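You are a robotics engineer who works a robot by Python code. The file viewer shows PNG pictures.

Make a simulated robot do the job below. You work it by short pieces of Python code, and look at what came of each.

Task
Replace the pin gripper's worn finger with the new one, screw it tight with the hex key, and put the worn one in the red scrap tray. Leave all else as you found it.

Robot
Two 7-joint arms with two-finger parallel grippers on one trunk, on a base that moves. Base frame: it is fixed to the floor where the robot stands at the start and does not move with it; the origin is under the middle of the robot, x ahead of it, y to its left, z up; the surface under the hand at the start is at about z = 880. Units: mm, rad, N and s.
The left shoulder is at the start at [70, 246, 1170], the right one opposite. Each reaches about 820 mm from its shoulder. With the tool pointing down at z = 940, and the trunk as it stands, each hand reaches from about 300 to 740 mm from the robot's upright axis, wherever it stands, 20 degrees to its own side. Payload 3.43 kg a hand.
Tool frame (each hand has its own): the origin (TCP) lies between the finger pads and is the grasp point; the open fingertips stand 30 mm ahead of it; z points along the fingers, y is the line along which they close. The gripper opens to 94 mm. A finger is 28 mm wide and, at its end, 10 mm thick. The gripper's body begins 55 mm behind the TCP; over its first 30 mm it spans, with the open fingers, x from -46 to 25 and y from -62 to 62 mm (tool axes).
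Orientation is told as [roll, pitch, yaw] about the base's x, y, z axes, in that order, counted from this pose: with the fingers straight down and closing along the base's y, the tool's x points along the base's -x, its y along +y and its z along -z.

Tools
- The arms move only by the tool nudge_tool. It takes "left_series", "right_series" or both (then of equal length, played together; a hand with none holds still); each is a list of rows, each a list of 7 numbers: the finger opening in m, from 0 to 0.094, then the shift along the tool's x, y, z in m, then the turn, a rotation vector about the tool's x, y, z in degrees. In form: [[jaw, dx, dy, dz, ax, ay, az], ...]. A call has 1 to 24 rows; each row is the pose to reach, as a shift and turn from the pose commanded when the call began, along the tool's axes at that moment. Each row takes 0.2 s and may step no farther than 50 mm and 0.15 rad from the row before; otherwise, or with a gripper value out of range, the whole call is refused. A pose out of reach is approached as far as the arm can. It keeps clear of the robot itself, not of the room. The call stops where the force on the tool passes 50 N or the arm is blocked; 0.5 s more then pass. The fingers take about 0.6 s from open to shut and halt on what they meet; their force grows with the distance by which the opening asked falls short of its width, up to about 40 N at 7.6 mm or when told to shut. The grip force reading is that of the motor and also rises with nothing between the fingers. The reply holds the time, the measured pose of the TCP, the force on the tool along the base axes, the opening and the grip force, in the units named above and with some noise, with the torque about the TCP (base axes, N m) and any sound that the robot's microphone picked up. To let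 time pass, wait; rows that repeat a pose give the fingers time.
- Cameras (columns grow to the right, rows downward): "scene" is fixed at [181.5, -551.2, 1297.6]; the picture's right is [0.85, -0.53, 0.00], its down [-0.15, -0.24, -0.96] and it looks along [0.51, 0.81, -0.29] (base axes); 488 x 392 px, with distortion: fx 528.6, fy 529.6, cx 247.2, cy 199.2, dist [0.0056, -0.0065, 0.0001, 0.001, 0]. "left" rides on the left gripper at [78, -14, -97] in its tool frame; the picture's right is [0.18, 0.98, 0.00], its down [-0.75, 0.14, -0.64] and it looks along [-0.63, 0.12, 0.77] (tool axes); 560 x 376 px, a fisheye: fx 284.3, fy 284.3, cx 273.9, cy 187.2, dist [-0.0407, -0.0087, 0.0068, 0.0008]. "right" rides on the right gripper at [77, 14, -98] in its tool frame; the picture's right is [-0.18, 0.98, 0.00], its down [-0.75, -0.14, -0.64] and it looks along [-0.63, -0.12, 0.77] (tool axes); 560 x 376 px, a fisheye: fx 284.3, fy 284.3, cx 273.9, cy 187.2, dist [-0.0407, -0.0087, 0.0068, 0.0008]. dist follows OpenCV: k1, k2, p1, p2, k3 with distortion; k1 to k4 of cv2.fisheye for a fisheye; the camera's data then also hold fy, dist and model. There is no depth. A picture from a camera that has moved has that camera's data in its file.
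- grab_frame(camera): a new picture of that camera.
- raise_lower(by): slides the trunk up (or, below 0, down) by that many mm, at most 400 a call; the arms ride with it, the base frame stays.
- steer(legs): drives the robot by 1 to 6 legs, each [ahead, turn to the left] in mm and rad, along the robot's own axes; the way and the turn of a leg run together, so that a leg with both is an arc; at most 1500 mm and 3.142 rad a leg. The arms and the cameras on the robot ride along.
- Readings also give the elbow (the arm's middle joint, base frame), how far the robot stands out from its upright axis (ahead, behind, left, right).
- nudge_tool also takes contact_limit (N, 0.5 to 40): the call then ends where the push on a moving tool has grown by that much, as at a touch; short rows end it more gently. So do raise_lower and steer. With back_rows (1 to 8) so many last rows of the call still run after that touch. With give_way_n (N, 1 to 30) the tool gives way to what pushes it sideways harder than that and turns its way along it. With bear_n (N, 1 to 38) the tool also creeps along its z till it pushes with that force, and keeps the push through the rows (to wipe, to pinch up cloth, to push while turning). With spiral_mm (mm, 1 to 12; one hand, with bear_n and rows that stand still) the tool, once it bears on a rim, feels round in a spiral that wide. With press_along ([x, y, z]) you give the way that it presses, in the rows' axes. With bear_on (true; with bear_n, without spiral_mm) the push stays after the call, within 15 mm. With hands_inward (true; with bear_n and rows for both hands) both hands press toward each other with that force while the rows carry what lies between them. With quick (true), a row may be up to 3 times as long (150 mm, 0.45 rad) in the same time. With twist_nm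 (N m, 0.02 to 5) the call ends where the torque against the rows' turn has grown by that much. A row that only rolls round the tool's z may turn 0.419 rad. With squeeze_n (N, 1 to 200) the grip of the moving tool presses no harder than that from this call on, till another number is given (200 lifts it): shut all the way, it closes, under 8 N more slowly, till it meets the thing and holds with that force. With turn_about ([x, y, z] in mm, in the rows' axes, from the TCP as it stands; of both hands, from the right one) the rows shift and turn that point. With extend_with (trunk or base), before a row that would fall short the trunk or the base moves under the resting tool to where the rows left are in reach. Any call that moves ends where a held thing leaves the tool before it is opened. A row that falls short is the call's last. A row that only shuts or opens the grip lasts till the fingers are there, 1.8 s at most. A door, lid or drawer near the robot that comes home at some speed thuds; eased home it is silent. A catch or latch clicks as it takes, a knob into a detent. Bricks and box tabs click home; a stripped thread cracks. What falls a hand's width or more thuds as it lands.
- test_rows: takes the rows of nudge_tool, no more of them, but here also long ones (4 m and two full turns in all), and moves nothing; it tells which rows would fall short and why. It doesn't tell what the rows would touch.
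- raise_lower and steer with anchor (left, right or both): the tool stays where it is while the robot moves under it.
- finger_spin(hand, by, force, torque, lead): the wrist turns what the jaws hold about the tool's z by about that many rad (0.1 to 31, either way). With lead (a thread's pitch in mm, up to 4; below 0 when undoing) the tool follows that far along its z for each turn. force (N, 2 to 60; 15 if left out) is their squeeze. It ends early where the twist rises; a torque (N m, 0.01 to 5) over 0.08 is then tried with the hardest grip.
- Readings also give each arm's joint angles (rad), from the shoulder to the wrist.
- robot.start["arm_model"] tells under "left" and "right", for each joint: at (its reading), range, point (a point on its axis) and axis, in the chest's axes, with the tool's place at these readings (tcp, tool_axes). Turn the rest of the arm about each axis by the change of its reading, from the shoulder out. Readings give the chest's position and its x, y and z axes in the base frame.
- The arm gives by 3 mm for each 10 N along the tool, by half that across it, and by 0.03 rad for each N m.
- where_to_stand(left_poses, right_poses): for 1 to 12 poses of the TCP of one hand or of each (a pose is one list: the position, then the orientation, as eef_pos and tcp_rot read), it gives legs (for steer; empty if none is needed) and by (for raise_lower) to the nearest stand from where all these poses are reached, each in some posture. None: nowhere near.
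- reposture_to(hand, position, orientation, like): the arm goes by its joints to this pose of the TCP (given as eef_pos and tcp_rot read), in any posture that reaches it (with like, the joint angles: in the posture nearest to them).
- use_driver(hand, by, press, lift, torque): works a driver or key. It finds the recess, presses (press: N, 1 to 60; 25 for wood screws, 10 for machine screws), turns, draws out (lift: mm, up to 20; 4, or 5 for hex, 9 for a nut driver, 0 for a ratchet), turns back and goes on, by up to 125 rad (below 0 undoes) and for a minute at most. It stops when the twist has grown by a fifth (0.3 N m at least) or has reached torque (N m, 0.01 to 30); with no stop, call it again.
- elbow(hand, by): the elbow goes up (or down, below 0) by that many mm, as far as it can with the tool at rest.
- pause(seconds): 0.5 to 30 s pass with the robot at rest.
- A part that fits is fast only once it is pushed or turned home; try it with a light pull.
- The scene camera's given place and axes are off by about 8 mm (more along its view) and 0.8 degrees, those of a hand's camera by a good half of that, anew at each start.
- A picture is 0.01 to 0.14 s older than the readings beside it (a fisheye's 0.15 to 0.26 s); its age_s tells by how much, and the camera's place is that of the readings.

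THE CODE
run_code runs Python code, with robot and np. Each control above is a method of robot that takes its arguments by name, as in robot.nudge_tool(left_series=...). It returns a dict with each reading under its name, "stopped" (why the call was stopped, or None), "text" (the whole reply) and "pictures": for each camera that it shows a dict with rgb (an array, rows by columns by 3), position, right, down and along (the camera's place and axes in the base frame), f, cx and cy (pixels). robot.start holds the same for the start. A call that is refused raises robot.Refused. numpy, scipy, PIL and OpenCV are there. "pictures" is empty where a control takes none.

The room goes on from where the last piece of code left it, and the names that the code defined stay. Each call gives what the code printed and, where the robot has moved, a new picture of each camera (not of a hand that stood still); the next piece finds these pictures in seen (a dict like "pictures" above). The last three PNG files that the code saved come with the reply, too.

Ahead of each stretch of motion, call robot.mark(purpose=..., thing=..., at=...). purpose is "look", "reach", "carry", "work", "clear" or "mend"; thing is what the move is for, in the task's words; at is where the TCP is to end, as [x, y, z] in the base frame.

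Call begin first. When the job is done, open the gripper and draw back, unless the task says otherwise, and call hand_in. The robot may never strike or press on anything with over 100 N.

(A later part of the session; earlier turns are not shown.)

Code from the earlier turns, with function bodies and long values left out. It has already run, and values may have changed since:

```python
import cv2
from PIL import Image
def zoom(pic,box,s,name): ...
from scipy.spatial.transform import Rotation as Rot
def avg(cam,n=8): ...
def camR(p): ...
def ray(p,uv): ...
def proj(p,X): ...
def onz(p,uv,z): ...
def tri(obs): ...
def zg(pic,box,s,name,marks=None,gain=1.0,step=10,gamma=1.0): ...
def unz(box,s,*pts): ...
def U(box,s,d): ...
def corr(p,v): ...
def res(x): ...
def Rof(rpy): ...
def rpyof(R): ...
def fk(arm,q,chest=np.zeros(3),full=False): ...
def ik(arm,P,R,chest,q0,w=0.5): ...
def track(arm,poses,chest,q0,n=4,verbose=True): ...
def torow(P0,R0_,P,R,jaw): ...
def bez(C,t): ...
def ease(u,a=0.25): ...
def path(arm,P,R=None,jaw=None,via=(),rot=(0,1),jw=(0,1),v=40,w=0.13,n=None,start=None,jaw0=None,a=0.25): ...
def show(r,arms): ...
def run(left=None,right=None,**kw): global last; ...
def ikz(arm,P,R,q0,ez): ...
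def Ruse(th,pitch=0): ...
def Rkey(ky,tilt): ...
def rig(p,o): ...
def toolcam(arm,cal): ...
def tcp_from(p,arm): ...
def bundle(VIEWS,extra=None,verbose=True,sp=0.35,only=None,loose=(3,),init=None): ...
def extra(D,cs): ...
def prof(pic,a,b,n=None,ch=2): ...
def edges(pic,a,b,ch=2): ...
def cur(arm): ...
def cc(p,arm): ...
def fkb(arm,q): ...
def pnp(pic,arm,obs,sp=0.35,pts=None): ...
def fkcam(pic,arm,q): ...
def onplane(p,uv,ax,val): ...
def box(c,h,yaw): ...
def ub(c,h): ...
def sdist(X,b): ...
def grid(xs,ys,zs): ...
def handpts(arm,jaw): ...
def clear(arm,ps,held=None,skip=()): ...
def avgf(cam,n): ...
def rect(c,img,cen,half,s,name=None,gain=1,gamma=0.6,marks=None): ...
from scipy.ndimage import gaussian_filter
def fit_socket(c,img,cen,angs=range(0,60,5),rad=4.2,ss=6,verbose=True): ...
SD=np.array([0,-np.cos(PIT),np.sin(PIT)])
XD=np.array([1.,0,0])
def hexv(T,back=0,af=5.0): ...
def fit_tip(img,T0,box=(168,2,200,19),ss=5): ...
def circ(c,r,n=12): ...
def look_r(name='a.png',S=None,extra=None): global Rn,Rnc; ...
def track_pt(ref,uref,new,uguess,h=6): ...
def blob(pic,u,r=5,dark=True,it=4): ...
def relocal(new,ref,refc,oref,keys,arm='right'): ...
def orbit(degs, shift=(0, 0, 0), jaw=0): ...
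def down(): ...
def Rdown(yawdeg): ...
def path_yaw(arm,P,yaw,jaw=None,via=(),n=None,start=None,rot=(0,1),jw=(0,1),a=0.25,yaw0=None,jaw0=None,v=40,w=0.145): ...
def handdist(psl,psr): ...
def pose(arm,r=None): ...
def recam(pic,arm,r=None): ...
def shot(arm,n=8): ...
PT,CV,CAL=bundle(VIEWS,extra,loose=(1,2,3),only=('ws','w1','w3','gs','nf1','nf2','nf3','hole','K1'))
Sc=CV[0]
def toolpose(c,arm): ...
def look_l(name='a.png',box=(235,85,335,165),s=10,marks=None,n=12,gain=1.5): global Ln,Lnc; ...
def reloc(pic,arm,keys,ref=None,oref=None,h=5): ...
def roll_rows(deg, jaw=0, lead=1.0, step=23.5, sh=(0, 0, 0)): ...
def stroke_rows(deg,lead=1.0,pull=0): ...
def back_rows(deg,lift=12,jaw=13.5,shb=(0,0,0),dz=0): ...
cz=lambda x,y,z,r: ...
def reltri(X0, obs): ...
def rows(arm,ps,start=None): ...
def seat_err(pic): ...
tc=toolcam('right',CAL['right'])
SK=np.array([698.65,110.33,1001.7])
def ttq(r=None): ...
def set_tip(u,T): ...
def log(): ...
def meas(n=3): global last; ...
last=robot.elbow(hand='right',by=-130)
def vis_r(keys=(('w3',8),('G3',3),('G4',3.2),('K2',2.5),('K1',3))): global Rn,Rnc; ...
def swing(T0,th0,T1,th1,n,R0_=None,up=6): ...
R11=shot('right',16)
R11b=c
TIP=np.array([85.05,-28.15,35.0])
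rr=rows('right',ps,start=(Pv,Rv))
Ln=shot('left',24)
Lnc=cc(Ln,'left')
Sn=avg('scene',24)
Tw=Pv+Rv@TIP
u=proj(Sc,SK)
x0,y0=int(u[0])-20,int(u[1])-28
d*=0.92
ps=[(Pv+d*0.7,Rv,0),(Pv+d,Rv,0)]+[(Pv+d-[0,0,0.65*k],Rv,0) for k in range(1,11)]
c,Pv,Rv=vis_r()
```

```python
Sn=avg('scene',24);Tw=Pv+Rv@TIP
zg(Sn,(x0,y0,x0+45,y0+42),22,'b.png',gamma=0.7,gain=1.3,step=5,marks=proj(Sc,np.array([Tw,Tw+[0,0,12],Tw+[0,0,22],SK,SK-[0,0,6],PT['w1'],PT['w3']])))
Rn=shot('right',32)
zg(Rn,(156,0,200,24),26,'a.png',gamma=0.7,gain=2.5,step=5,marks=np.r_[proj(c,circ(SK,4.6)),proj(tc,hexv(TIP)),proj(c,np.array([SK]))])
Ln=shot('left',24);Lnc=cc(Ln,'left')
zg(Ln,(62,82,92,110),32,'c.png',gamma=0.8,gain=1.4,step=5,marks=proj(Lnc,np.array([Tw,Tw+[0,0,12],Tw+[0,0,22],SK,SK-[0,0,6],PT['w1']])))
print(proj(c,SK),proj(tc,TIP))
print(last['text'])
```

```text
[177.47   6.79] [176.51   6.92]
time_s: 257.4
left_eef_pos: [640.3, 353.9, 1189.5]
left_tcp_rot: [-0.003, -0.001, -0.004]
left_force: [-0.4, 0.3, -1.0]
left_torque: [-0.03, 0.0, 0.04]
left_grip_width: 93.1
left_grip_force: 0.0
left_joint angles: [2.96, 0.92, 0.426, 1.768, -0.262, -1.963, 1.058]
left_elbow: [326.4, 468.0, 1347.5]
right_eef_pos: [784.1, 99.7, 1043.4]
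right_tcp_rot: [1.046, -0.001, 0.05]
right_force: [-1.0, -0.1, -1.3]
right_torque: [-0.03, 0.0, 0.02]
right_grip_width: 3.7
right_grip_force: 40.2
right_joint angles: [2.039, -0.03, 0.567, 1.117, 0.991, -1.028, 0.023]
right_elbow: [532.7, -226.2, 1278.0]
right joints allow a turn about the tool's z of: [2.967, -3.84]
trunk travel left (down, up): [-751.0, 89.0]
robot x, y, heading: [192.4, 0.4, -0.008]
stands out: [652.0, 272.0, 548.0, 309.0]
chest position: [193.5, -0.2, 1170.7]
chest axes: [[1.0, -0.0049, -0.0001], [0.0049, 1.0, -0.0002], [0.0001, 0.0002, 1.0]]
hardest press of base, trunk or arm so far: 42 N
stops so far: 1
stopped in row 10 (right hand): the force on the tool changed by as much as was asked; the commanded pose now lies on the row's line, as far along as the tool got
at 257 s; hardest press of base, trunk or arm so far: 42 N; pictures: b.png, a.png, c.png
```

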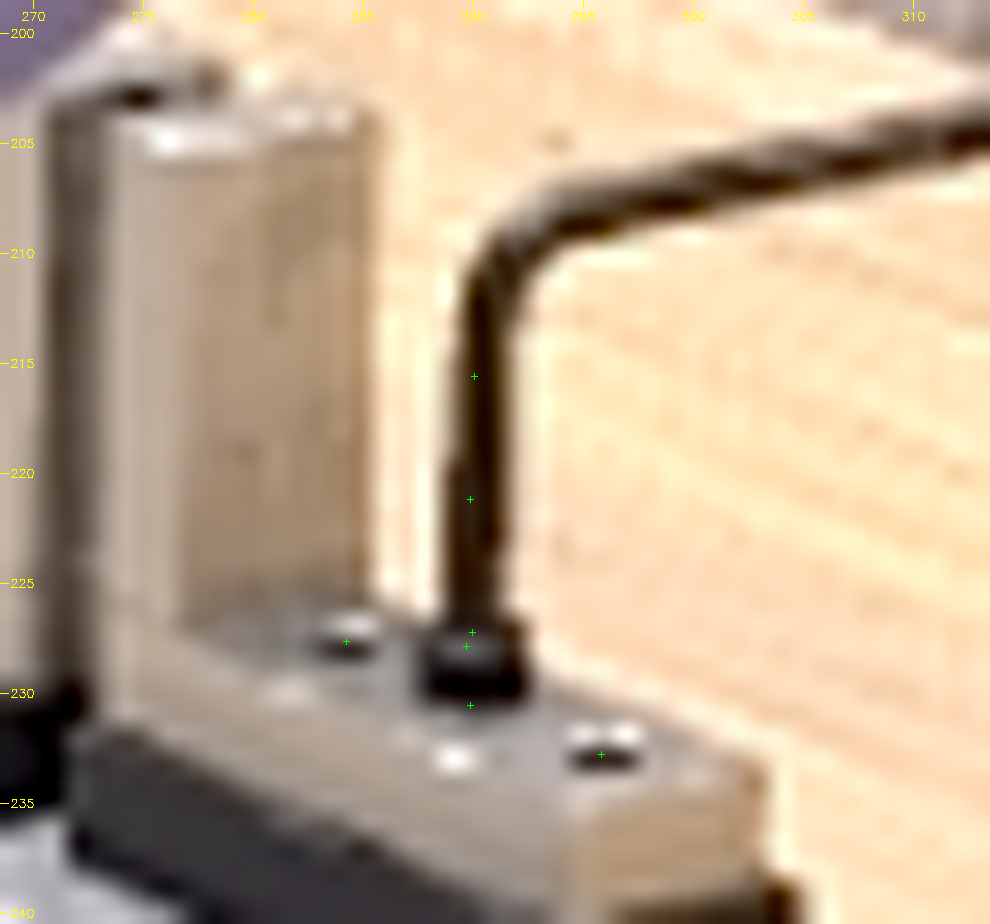

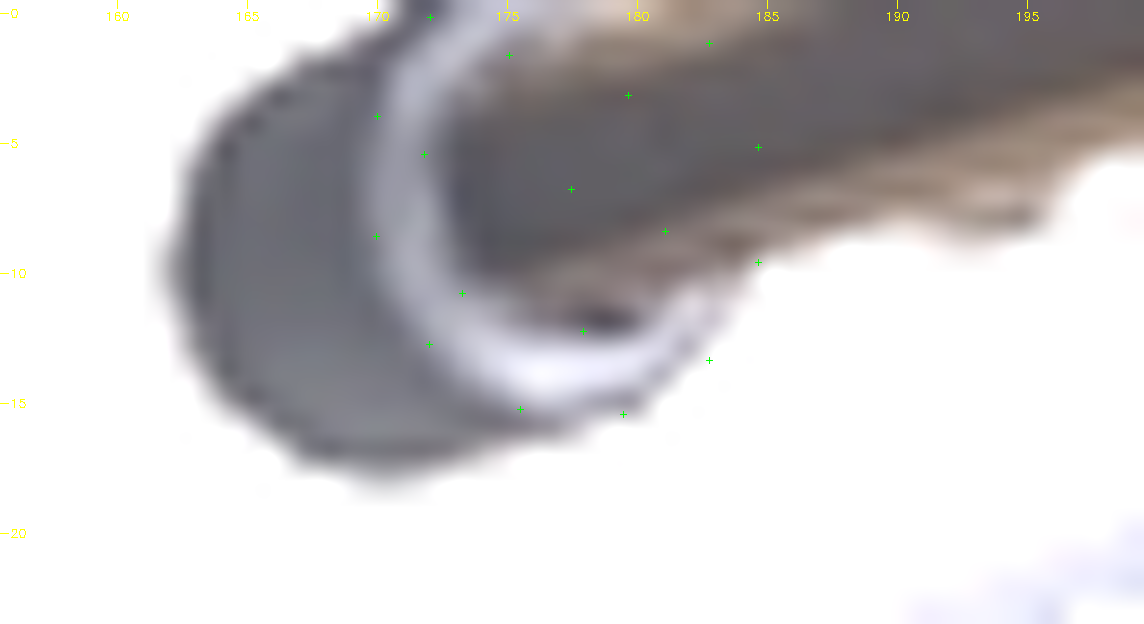

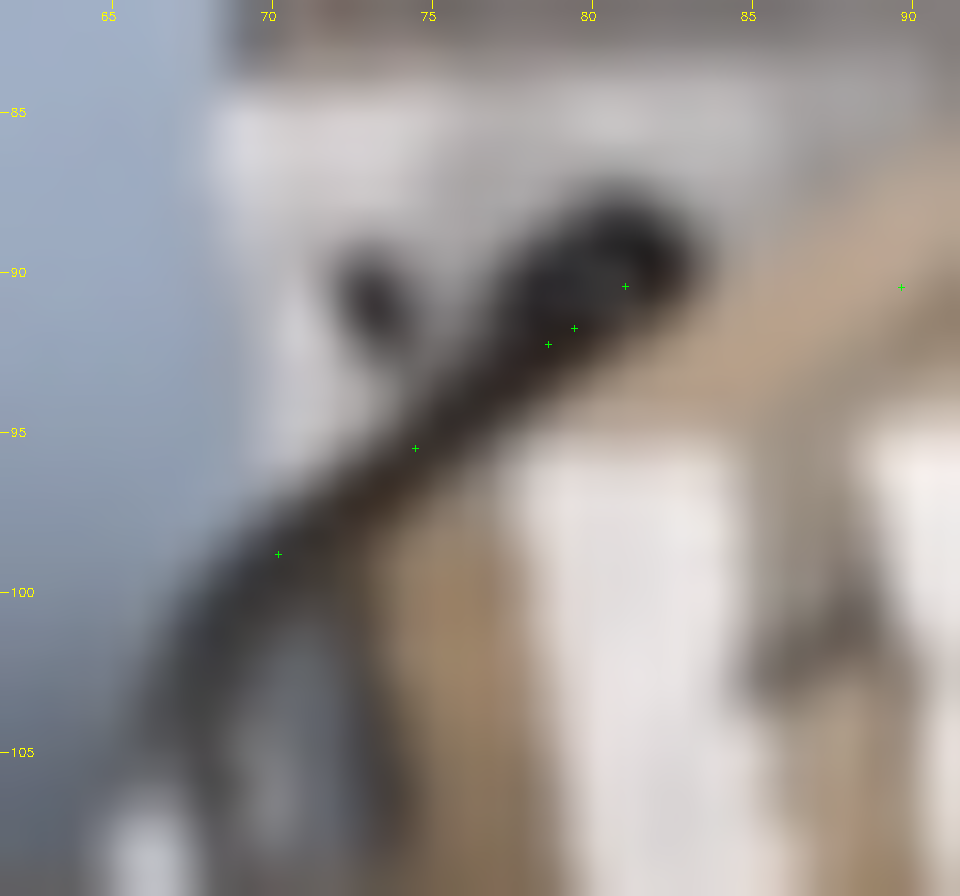

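```python
Rk=Rot.from_rotvec([0,np.radians(3.5),0]).as_matrix()
B=TIP-Rk@SD*33
LA=np.array([Pv+Rv@(B-Rk@XD*s) for s in np.arange(12,70,4)])
U=proj(Sc,LA);I=Sn['rgb'].astype(float).mean(2)
from scipy.ndimage import map_coordinates
for u in U:
    vs=np.arange(-5,5.01,.1);p=map_coordinates(I,[u[1]+vs,np.full_like(vs,u[0])],order=1)
    bg=np.interp(vs,[-4.5,4.5],[p[:10].mean(),p[-10:].mean()]);d=bg-p;h=d.max()*0.35;i=np.where(d>h)[0]
    print(np.round(u,1),'edges',round(vs[i[0]],1),round(vs[i[-1]],1),'mid',round((vs[i[0]]+vs[i[-1]])/2,2))
print(proj(Sc,SK+[0,0,1])-proj(Sc,SK))
# short arm centre line against the head
for v in [213,215,217,219,221,223,224,229,230]:
    us=np.arange(285.5,294.6,.1);p=map_coordinates(I,[np.full_like(us,v),us],order=1)
    l=p[:45];r=p[45:];m=p.min()
    il=np.where(l>(l.max()+m)/2)[0][-1];ir=np.where(r>(r.max()+m)/2)[0][0]+45
    z=(227.24-v)/0.56;print(v,round(us[il],1),round(us[ir],1),'mid',round((us[il]+us[ir])/2,2),'axis',round(proj(Sc,SK+[0,0,z])[0],2))
zg(Sn,(280,192,340,235),17,'b.png',gamma=0.8,gain=1.0,step=5,marks=np.r_[U,proj(Sc,circ(SK,4.6))])
zg(Rn,(160,0,200,24),26,'a.png',gamma=1.0,gain=3.5,step=5)
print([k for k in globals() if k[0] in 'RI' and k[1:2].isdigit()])
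```

```text
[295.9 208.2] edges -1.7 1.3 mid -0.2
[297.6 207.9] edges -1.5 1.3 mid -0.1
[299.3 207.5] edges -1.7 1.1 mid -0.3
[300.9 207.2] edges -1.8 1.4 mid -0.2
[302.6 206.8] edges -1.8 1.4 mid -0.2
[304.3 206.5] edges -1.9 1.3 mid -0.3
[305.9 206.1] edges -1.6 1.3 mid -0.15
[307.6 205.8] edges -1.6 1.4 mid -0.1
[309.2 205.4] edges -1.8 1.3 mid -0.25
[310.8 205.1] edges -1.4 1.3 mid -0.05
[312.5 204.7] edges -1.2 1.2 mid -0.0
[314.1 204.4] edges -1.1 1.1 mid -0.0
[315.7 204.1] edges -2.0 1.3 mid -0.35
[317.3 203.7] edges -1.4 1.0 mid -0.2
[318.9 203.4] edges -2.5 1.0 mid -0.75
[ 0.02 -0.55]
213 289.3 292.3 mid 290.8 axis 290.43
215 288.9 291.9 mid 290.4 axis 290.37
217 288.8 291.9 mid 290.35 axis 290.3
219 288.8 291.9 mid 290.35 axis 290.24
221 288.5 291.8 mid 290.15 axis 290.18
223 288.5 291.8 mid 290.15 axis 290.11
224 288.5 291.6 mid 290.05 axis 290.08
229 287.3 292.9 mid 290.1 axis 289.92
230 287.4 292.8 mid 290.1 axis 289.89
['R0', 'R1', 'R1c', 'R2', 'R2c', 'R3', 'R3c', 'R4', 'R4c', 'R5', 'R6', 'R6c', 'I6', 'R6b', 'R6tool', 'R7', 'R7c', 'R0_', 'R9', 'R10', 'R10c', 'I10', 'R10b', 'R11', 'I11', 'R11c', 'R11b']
at 257 s; hardest press of base, trunk or arm so far: 42 N; pictures: b.png, a.png
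```

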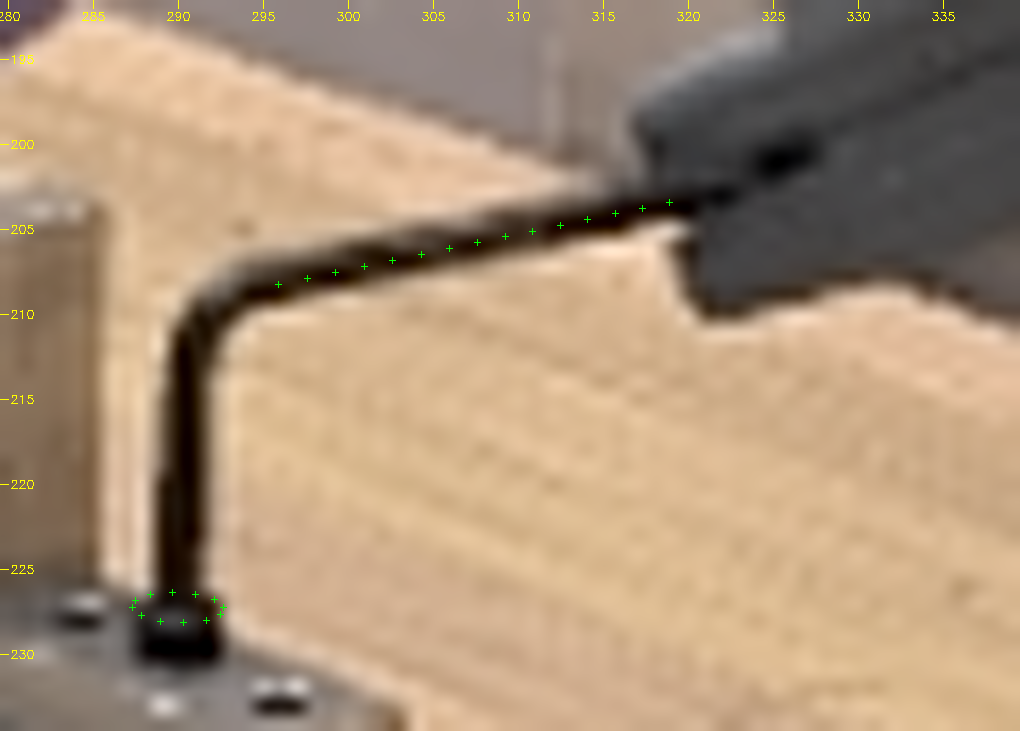

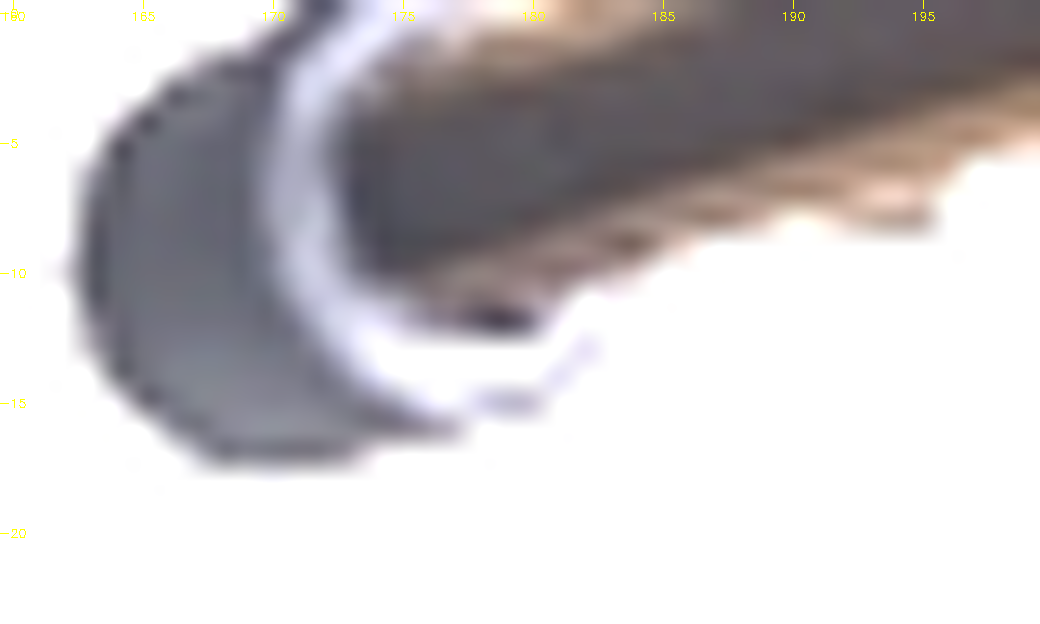

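```python
d=np.array([0.38,0.05,0])
ps=[(Pv+d*0.5+[0,0,0.6],Rv,0),(Pv+d+[0,0,0.7],Rv,0)]+[(Pv+d+[0,0,0.7-0.6*k],Rv,0) for k in range(1,10)]
run(right=rows('right',ps,start=(Pv,Rv)),contact_limit=3.2)
c,Pv,Rv=vis_r();log()
```

```text
t 259.8 stopped: stopped in row 9 (right hand): the force on the tool changed by as much as was asked; the commanded pose now lies on the row's line, as far along as the tool got
right [785.1, 98.0, 1042.7] [1.047, 0.006, 0.049] F [-0.2, -0.6, 0.9] T [0.03, 0.05, -0.02] w 3.7 gf 40.3 q [2.033, -0.028, 0.567, 1.112, 0.991, -1.031, 0.03]
  > right joints allow a turn about the tool's z of: [2.967, -3.84]
  > hardest press of base, trunk or arm so far: 42 N
  > stops so far: 1
  > stopped in row 9 (right hand): the force on the tool changed by as much as was asked; the commanded pose now lies on the row's line, as far along as the tool got
pnp [-0.   -1.25  0.44  0.05  0.05  0.09] rms 0.07
{'w3': np.float64(0.1), 'G3': np.float64(0.0), 'G4': np.float64(0.2), 'K2': np.float64(0.1)} tip-sock [-0.09  0.41 -1.5 ] th 92.9
** th 92.8 torque about tip [ 0.04 -0.04 -0.07] F tang -0.6 radial 0.2 up 0.9 Tz tcp -0.02
at 260 s; hardest press of base, trunk or arm so far: 42 N; pictures: scene, a.png
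```

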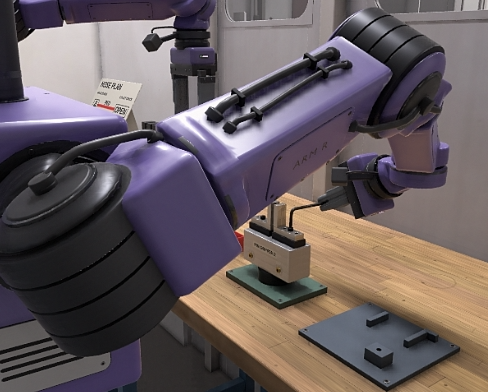

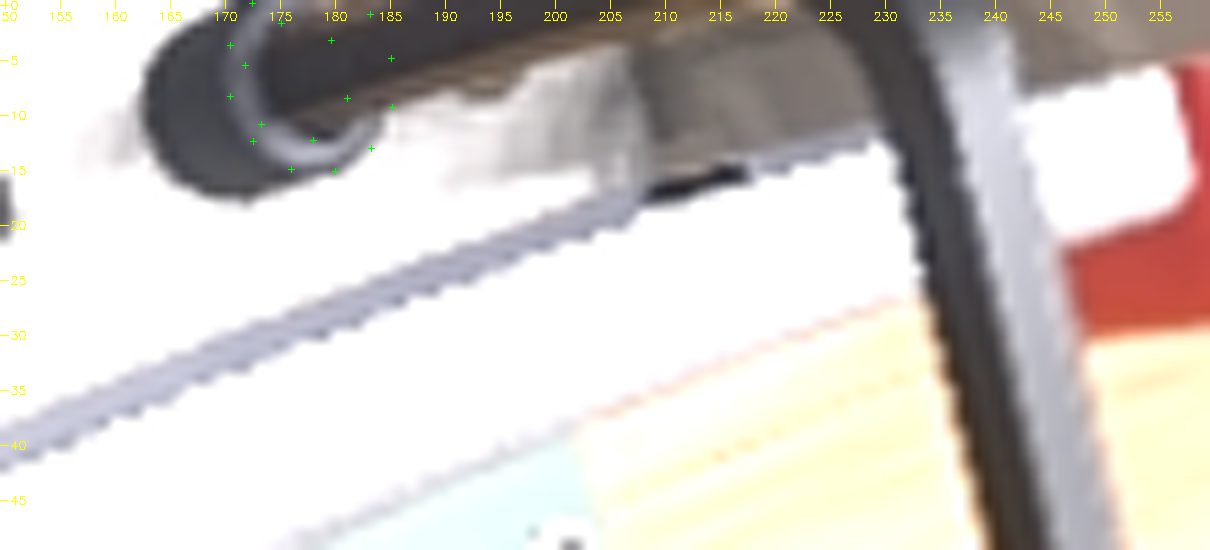

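```python
hz=np.array([Rv[0,2],Rv[1,2],0]);hz/=np.linalg.norm(hz)
S_=[(0.0,0.25,0.05),(-0.3,0.5,0.1),(-0.6,0.8,0.2),(-0.8,1.1,0.3),(-1.0,1.3,0.3),(-1.3,1.2,0.3),(-1.8,0.9,0.25),(-2.4,0.6,0.2),(-3.0,0.5,0.2),(-3.6,0.5,0.2),(-4.2,0.5,0.2),(-4.6,0.5,0.2)]
ps=[(Pv+hz*h+[x,0,z],Rv,0) for z,h,x in S_]
run(right=rows('right',ps,start=(Pv,Rv)),contact_limit=3.5)
c,Pv,Rv=vis_r();log()
```

```text
t 261.6 stopped: stopped in row 7 (right hand): the force on the tool changed by as much as was asked; the commanded pose now lies on the row's line, as far along as the tool got
right [785.0, 98.0, 1043.6] [1.044, 0.003, 0.056] F [-0.5, -0.1, 1.2] T [0.0, 0.16, 0.02] w 3.7 gf 40.0 q [2.032, -0.033, 0.567, 1.101, 0.986, -1.042, 0.037]
  > right joints allow a turn about the tool's z of: [2.967, -3.84]
  > hardest press of base, trunk or arm so far: 42 N
  > stops so far: 1
  > stopped in row 7 (right hand): the force on the tool changed by as much as was asked; the commanded pose now lies on the row's line, as far along as the tool got
pnp [-0.78 -1.64  0.62 -0.01  0.02  0.17] rms 0.12
{'w3': np.float64(0.1), 'G3': np.float64(0.2), 'G4': np.float64(0.1), 'K2': np.float64(0.2)} tip-sock [-0.02  0.37 -1.39] th 93.2
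** th 93.2 torque about tip [-0.01  0.04  0.01] F tang -0.1 radial 0.5 up 1.2 Tz tcp 0.02
at 262 s; hardest press of base, trunk or arm so far: 42 N; pictures: scene, a.png
```

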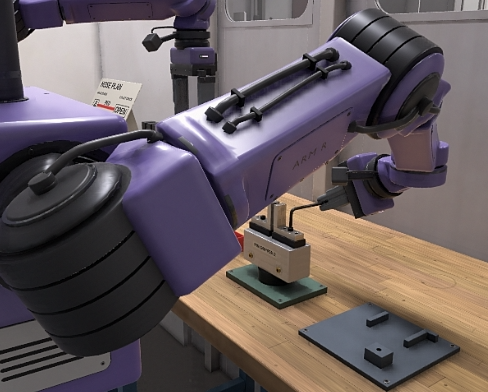

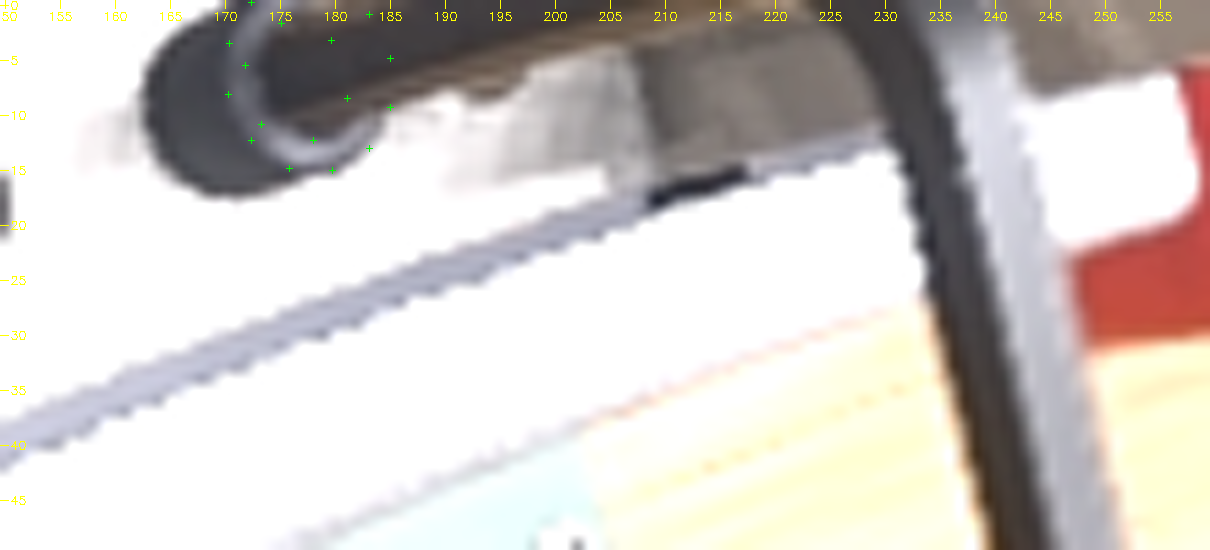

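```python
def rect(cam,img,cen,h=7,s=40,gain=2.2):
    g=(np.arange(2*h*s)+.5)/s-h
    X,Y=np.meshgrid(cen[0]+g,cen[1]-g)
    U=proj(cam,np.c_[X.ravel(),Y.ravel(),np.full(X.size,cen[2])]).reshape(len(g),len(g),2).astype(np.float32)
    im=cv2.remap(np.asarray(img,np.float32),U[...,0],U[...,1],cv2.INTER_CUBIC)
    im=np.clip(255*np.clip(im*gain/255,0,None)**0.8,0,255).astype(np.uint8).copy()
    def pt(p): return (int((p[0]+h)*s),int((h-p[1])*s))
    for k in range(6):
        a=np.radians(35+30+60*k);cv2.drawMarker(im,pt(3.17*np.array([np.cos(a),np.sin(a)])),(0,255,0),cv2.MARKER_CROSS,9,1)
    for a in np.radians(np.arange(0,360,15)): cv2.circle(im,pt(4.6*np.array([np.cos(a),np.sin(a)])),1,(255,0,0),-1)
    cv2.drawMarker(im,pt((0,0)),(0,255,0),cv2.MARKER_CROSS,9,1)
    return im
Rn=shot('right',40)
A=rect(R11b,R11['rgb'],SK);B_=rect(c,Rn['rgb'],SK)
Image.fromarray(np.hstack([A,B_])).save('a.png')
zg(Rn,(160,0,200,24),26,'b.png',gamma=1.0,gain=3.0,step=5)
```

```text
at 262 s; hardest press of base, trunk or arm so far: 42 N; pictures: a.png, b.png
```

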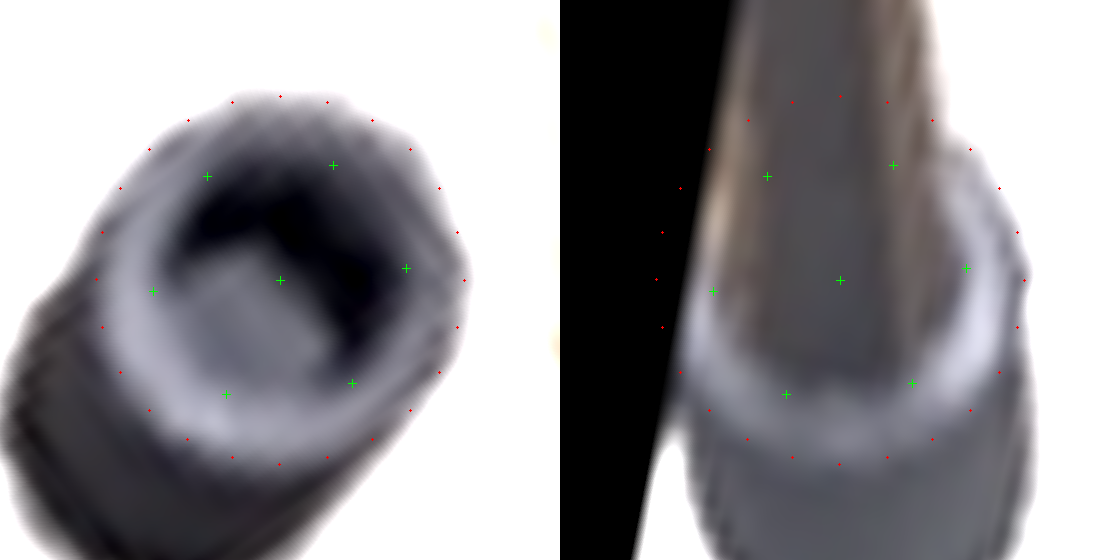

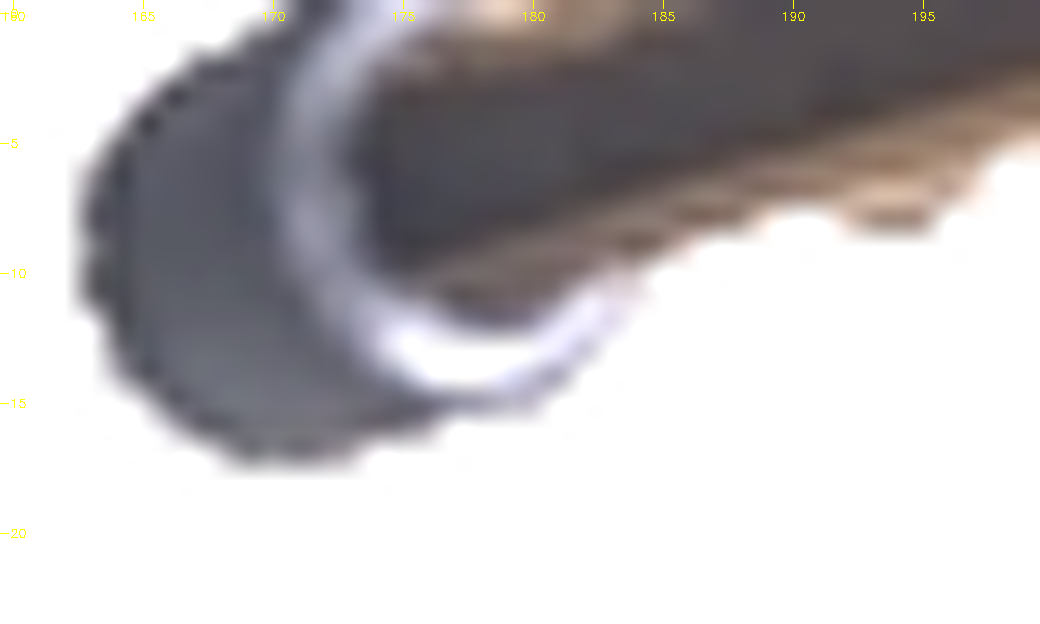

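```python
robot.mark(purpose='mend',thing='hex key into the screw of the new finger',at=[float(v) for v in Pv+[0.15,0,2]])
d=np.array([0.15,0,2.1])
ps=[(Pv+d*0.6,Rv,0),(Pv+d,Rv,0),(Pv+d,Rv,0)]
Pc,Rc=Pv.copy(),Rv.copy();Rcont=Rn;ccont=c;FKc=pose('right')
run(right=rows('right',ps,start=(Pv,Rv)))
c,Pv,Rv=vis_r();log()
FKn=pose('right');print('FK tip move',FKn[0]+FKn[1]@TIP-FKc[0]-FKc[1]@TIP)
Rn=shot('right',40)
zg(Rn,(160,0,200,24),26,'b.png',gamma=1.0,gain=3.0,step=5,marks=proj(tc,hexv(TIP)))
Image.fromarray(np.hstack([rect(ccont,Rcont['rgb'],SK),rect(c,Rn['rgb'],SK)])).save('a.png')
Sn=avg('scene',32);Tw=Pv+Rv@TIP
zg(Sn,(280,205,305,235),30,'c.png',gamma=0.8,gain=1.0,step=5,marks=proj(Sc,np.array([Tw,Tw+[0,0,12],SK,SK-[0,0,6]])))
```

```text
t 262.4 stopped: None
right [785.1, 100.2, 1044.8] [1.044, -0.002, 0.057] F [1.0, -0.3, 0.0] T [-0.01, 0.0, 0.02] w 3.7 gf 39.7 q [2.033, -0.037, 0.567, 1.098, 0.984, -1.042, 0.038]
  > right joints allow a turn about the tool's z of: [2.967, -3.84]
  > hardest press of base, trunk or arm so far: 42 N
  > stops so far: 1
pnp [-0.75 -1.18  0.33 -0.03  0.03  0.15] rms 0.11
{'w3': np.float64(0.1), 'G3': np.float64(0.2), 'G4': np.float64(0.2), 'K2': np.float64(0.1)} tip-sock [ 0.2   0.91 -1.01] th 93.2
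** th 93.2 torque about tip [0.   0.04 0.01] F tang -0.4 radial -1.0 up 0.0 Tz tcp 0.02
FK tip move [-0.03  0.99  0.15]
at 262 s; hardest press of base, trunk or arm so far: 42 N; pictures: scene, b.png, a.png, c.png
```

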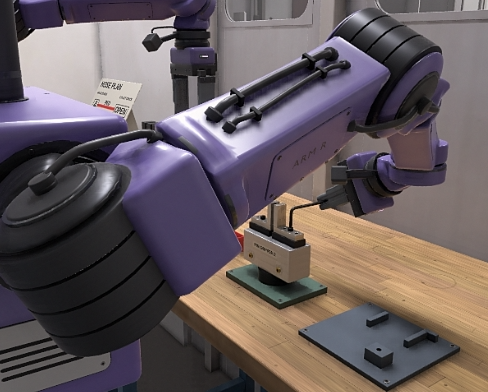

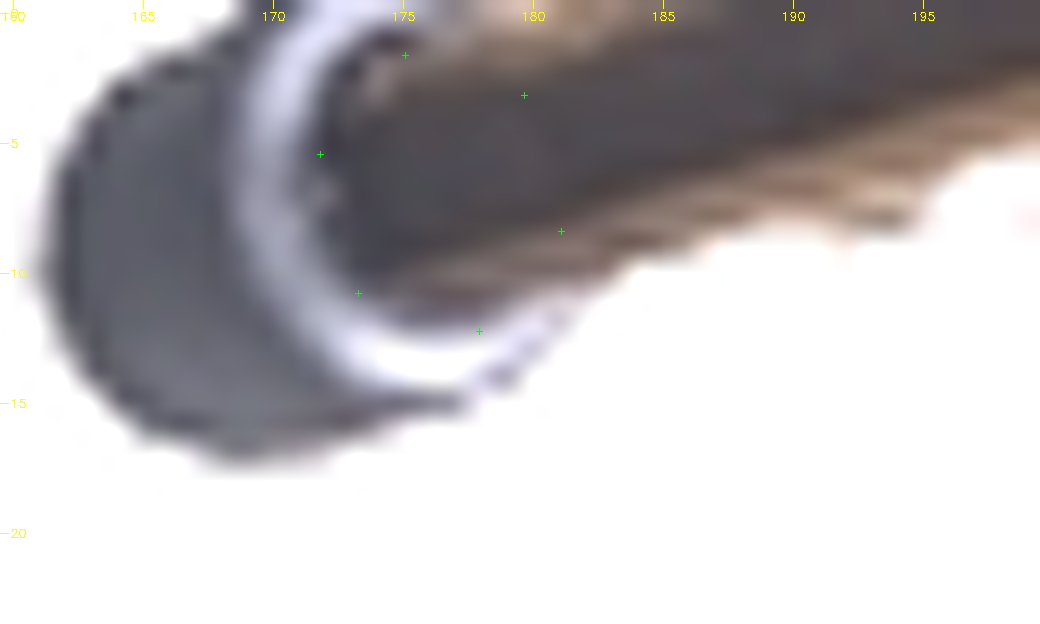

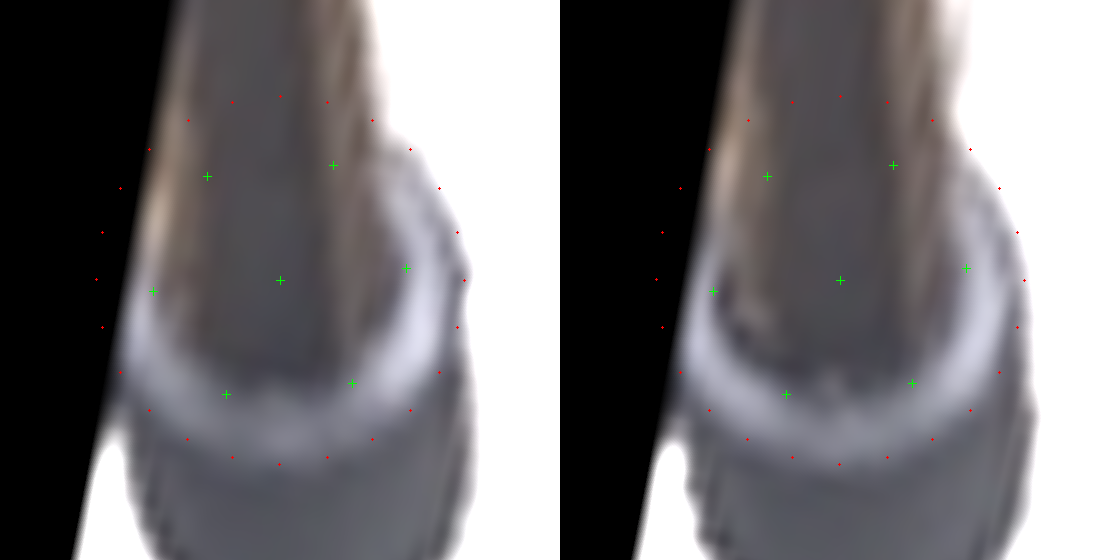

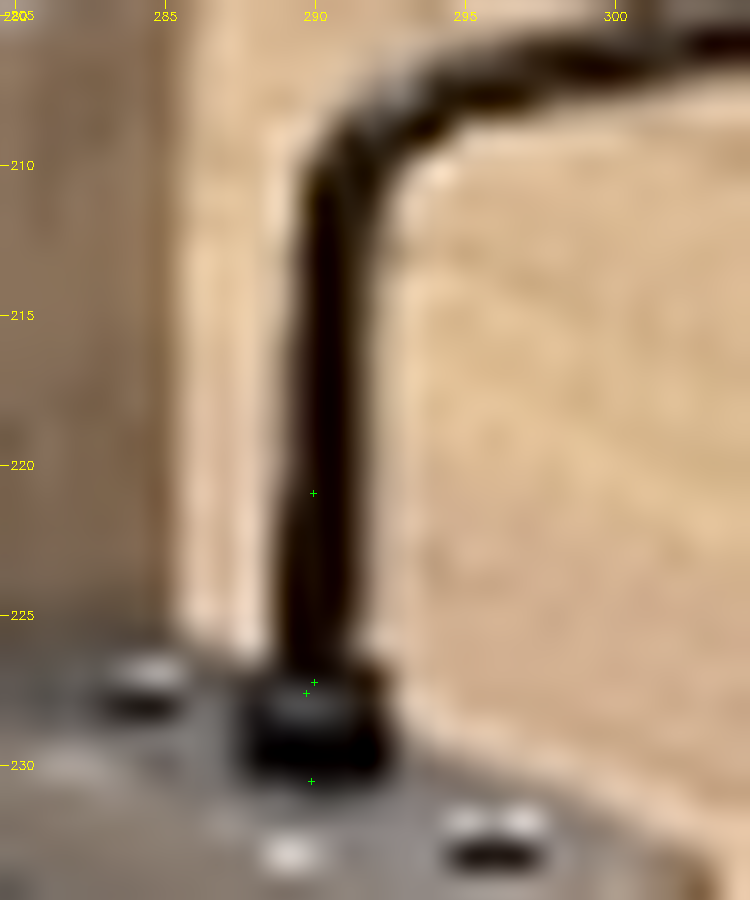

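```python
d=np.array([0.09,-0.45,0.1])
ps=[(Pv+d,Rv,0),(Pv+d,Rv,0)]
Rprev=Rn;cprev=c;FKc=pose('right')
run(right=rows('right',ps,start=(Pv,Rv)))
c,Pv,Rv=vis_r()
FKn=pose('right');print('FK tip move',FKn[0]+FKn[1]@TIP-FKc[0]-FKc[1]@TIP)
Rn=shot('right',40)
zg(Rn,(160,0,200,24),26,'b.png',gamma=1.0,gain=3.0,step=5,marks=proj(tc,hexv(TIP)))
Image.fromarray(np.hstack([rect(cprev,Rprev['rgb'],SK),rect(c,Rn['rgb'],SK)])).save('a.png')
```

```text
t 262.8 stopped: None
right [784.8, 99.7, 1044.6] [1.044, -0.002, 0.055] F [-0.3, -0.7, -0.8] T [0.05, 0.0, -0.01] w 3.7 gf 39.3 q [2.035, -0.035, 0.569, 1.103, 0.984, -1.038, 0.035]
  > right joints allow a turn about the tool's z of: [2.967, -3.84]
  > hardest press of base, trunk or arm so far: 42 N
  > stops so far: 1
pnp [-0.19 -0.71  0.54 -0.08  0.05  0.15] rms 0.13
{'w3': np.float64(0.1), 'G3': np.float64(0.2), 'G4': np.float64(0.2), 'K2': np.float64(0.2)} tip-sock [ 0.47  1.51 -0.11] th 93.1
FK tip move [-0.43  0.41  0.41]
at 263 s; hardest press of base, trunk or arm so far: 42 N; pictures: scene, b.png, a.png
```

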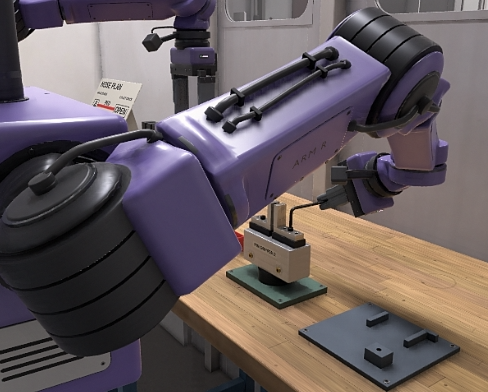

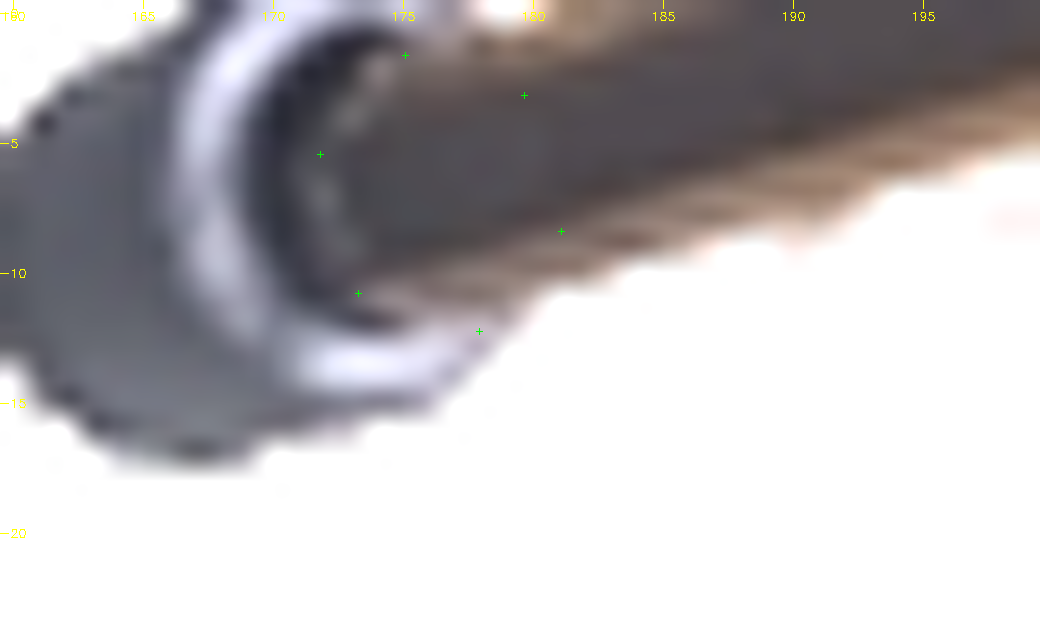

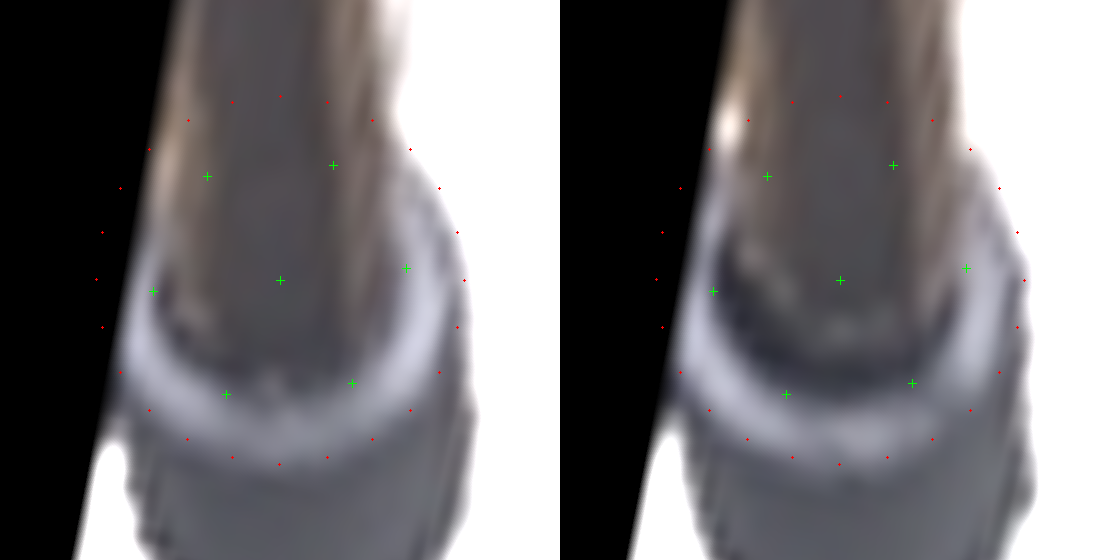

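```python
def edges(pic,vs,u0,u1):
    I=pic['rgb'].astype(float).mean(2);out=[]
    for v in vs:
        us=np.arange(u0(v),u1(v),.05);p=map_coordinates(I,[np.full_like(us,v),us],order=1)
        g=np.gradient(gaussian_filter(p,8));i=np.argmin(g);out.append(us[i])
    return np.array(out)
vs=np.arange(32,124,10)
for nm,p in [('look',R11),('contact',Rcont),('lift1',Rprev),('now',Rn)]:
    print(nm,np.round(edges(p,vs,lambda v:227+(v-12)*0.27,lambda v:233+(v-12)*0.27),2))
def prof(pic,p0,p1,n=21):
    I=pic['rgb'].astype(float).mean(2);t=np.linspace(0,1,n)[:,None];P=np.array(p0)*(1-t)+np.array(p1)*t
    return np.round(map_coordinates(I,[P[:,1],P[:,0]],order=1)).astype(int)
print('u   ',np.round(np.linspace(164,179,16)).astype(int))
for nm,p in [('contact',Rcont),('lift1',Rprev),('now',Rn),('look',R11)]:
    print(nm,prof(p,(164,10.3),(179,5.5),16))
for nm,p in [('contact',Rcont),('lift1',Rprev),('now',Rn),('look',R11)]:
    print(nm,'u=200',prof(p,(200,0),(200,11),12),'u=186',prof(p,(186,0),(186,12),13))
A=[np.clip(255*(p['rgb'][0:22,158:192].astype(float)*2.6/255)**0.9,0,255).astype(np.uint8) for p in (R11,Rcont,Rprev,Rn)]
A=[cv2.resize(a,None,fx=16,fy=16,interpolation=cv2.INTER_NEAREST) for a in A]
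Image.fromarray(np.vstack([np.hstack(A[:2]),np.hstack(A[2:])])).save('a.png')
```

```text
look [233.9  236.7  238.75 241.7  244.3  246.6  249.35 252.25 254.7  257.45]
contact [235.2  237.   239.7  241.95 244.65 247.4  249.6  252.35 254.7  257.45]
lift1 [234.6  236.7  239.45 241.8  244.35 246.8  249.45 252.3  254.7  257.45]
now [234.35 236.65 239.3  241.7  244.3  246.6  249.35 252.3  254.7  257.45]
u    [164 165 166 167 168 169 170 171 172 173 174 175 176 177 178 179]
contact [27 31 31 31 30 30 33 50 48 39 24 24 25 26 26 27]
lift1 [33 33 32 32 31 44 55 50 32 25 24 26 26 26 26 27]
now [33 31 34 53 65 43 22 22 32 26 25 26 26 27 27 27]
look [169 165 158 154 151 149 147 147 124  42  18  23  23  23  23  23]
contact u=200 [ 27  25  27  42  43  83 119 107  98 101 101  96] u=186 [ 34  27  27  27  26  26  26  40  37  70 120 137 133]
lift1 u=200 [ 27  26  26  42  43  76 104  92  87  95  98  98] u=186 [ 35  27  28  27  26  26  25  39  42  58  92 129 126]
now u=200 [27 26 26 42 43 65 86 85 80 92 95 93] u=186 [ 34  28  28  26  26  26  25  40  43  63 127 149 138]
look u=200 [ 23  23  22  38  41  64  67  63  98 145 145 147] u=186 [ 40  23  22  22  22  22  22  34  41  62 119 138 127]
at 263 s; hardest press of base, trunk or arm so far: 42 N; pictures: a.png
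```

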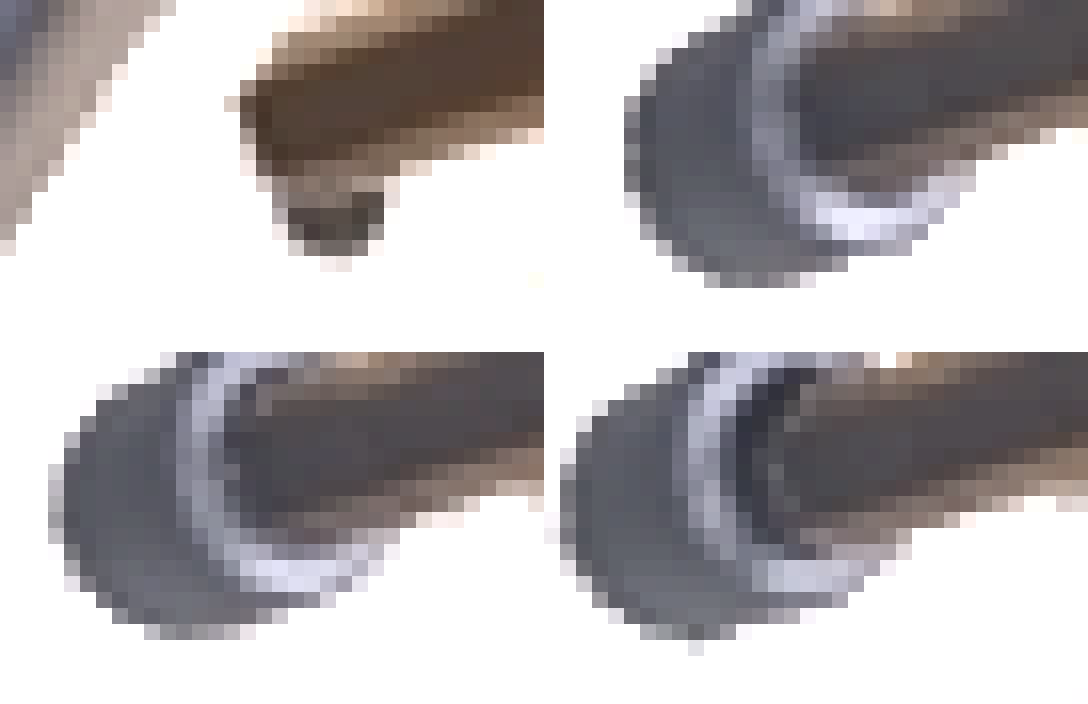

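```python
d=np.array([-0.28,-0.95,0.2])
ps=[(Pv+d,Rv,0)]*5
Rprev=Rn;cprev=c;FKc=pose('right')
run(right=rows('right',ps,start=(Pv,Rv)))
c,Pv,Rv=vis_r()
FKn=pose('right');print('FK tip move',FKn[0]+FKn[1]@TIP-FKc[0]-FKc[1]@TIP)
Rn=shot('right',40)
print(prof(Rn,(164,10.3),(179,5.5),16))
Image.fromarray(np.hstack([rect(cprev,Rprev['rgb'],SK),rect(c,Rn['rgb'],SK)])).save('a.png')
def scene_off():
    global Sn
    Sn=avg('scene',40);I=Sn['rgb'].astype(float).mean(2);o=[]
    for v in [215,217,219,221,223,224,229,230]:
        us=np.arange(285.5,294.6,.02);p=map_coordinates(I,[np.full_like(us,v),us],order=1);h=len(us)//2
        l=p[:h];r=p[h:];m=p.min()
        il=np.where(l>(l.max()+m)/2)[0][-1];ir=np.where(r>(r.max()+m)/2)[0][0]+h
        z=(227.24-v)/0.56;o.append((us[il]+us[ir])/2-proj(Sc,SK+[0,0,z])[0])
    print('scene offsets px',np.round(o,2))
scene_off()
```

```text
t 263.9 stopped: None
right [782.8, 99.0, 1043.8] [1.044, -0.002, 0.057] F [-0.6, -0.8, 0.3] T [0.03, 0.0, 0.01] w 3.7 gf 40.0 q [2.037, -0.031, 0.569, 1.107, 0.984, -1.038, 0.031]
  > left_mean force: [-0.06, 0.19, -0.17]
  > right_mean force: [-0.04, 0.5, -0.55]
  > right joints allow a turn about the tool's z of: [2.967, -3.84]
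  > hardest press of base, trunk or arm so far: 42 N
  > stops so far: 1
pnp [-0.66 -1.29  0.59 -0.01 -0.01  0.2 ] rms 0.12
{'w3': np.float64(0.1), 'G3': np.float64(0.2), 'G4': np.float64(0.2), 'K2': np.float64(0.2)} tip-sock [-0.04  0.15 -0.35] th 93.1
FK tip move [ 0.19 -1.47  0.3 ]
[32 33 32 31 30 35 50 51 42 26 26 27 28 28 28 28]
scene offsets px [0.42 0.41 0.38 0.22 0.24 0.29 0.18 0.18]
at 264 s; hardest press of base, trunk or arm so far: 42 N; pictures: scene, a.png
```

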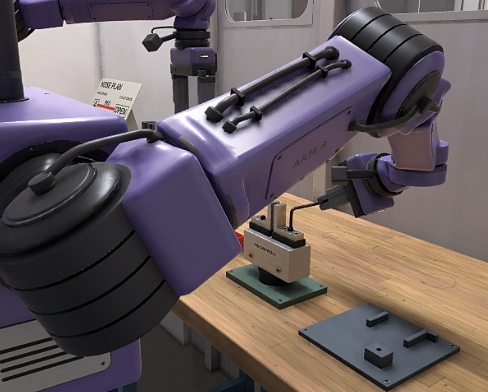

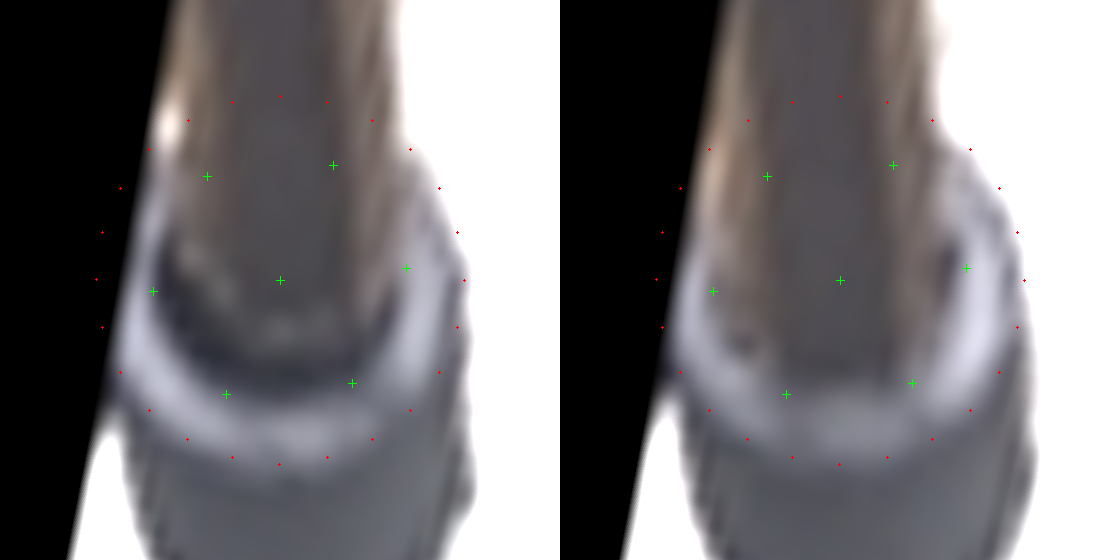

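```python
d=np.array([0.18,0.33,0.0])
ps=[(Pv+d,Rv,0)]*3+[(Pv+d-[0,0,z],Rv,0) for z in (0.4,0.8,1.3,1.9,2.5,3.1,3.7,4.3,4.9)]
robot.mark(purpose='work',thing='hex key into the screw of the new finger',at=[float(v) for v in ps[-1][0]])
Rprev=Rn;cprev=c
run(right=rows('right',ps,start=(Pv,Rv)),contact_limit=2.8)
c,Pv,Rv=vis_r();log()
Rn=shot('right',30)
Image.fromarray(np.hstack([rect(cprev,Rprev['rgb'],SK),rect(c,Rn['rgb'],SK)])).save('a.png')
scene_off()
```

```text
t 266.6 stopped: stopped in row 11 (right hand): the force on the tool changed by as much as was asked; the commanded pose now lies on the row's line, as far along as the tool got
right [782.4, 99.1, 1044.0] [1.044, 0.0, 0.057] F [-0.3, -0.2, 0.8] T [-0.01, 0.04, 0.02] w 3.7 gf 39.7 q [2.032, -0.033, 0.569, 1.103, 0.983, -1.038, 0.035]
  > right joints allow a turn about the tool's z of: [2.967, -3.84]
  > hardest press of base, trunk or arm so far: 42 N
  > stops so far: 1
  > stopped in row 11 (right hand): the force on the tool changed by as much as was asked; the commanded pose now lies on the row's line, as far along as the tool got
pnp [-0.52 -0.79  0.25  0.01  0.07  0.16] rms 0.16
{'w3': np.float64(0.2), 'G3': np.float64(0.3), 'G4': np.float64(0.2), 'K2': np.float64(0.1)} tip-sock [-0.04  0.55 -1.27] th 93.2
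** th 93.2 torque about tip [-0.01 -0.04 -0.  ] F tang -0.2 radial 0.3 up 0.8 Tz tcp 0.02
scene offsets px [0.18 0.09 0.14 0.06 0.03 0.06 0.21 0.18]
at 267 s; hardest press of base, trunk or arm so far: 42 N; pictures: scene, a.png
```

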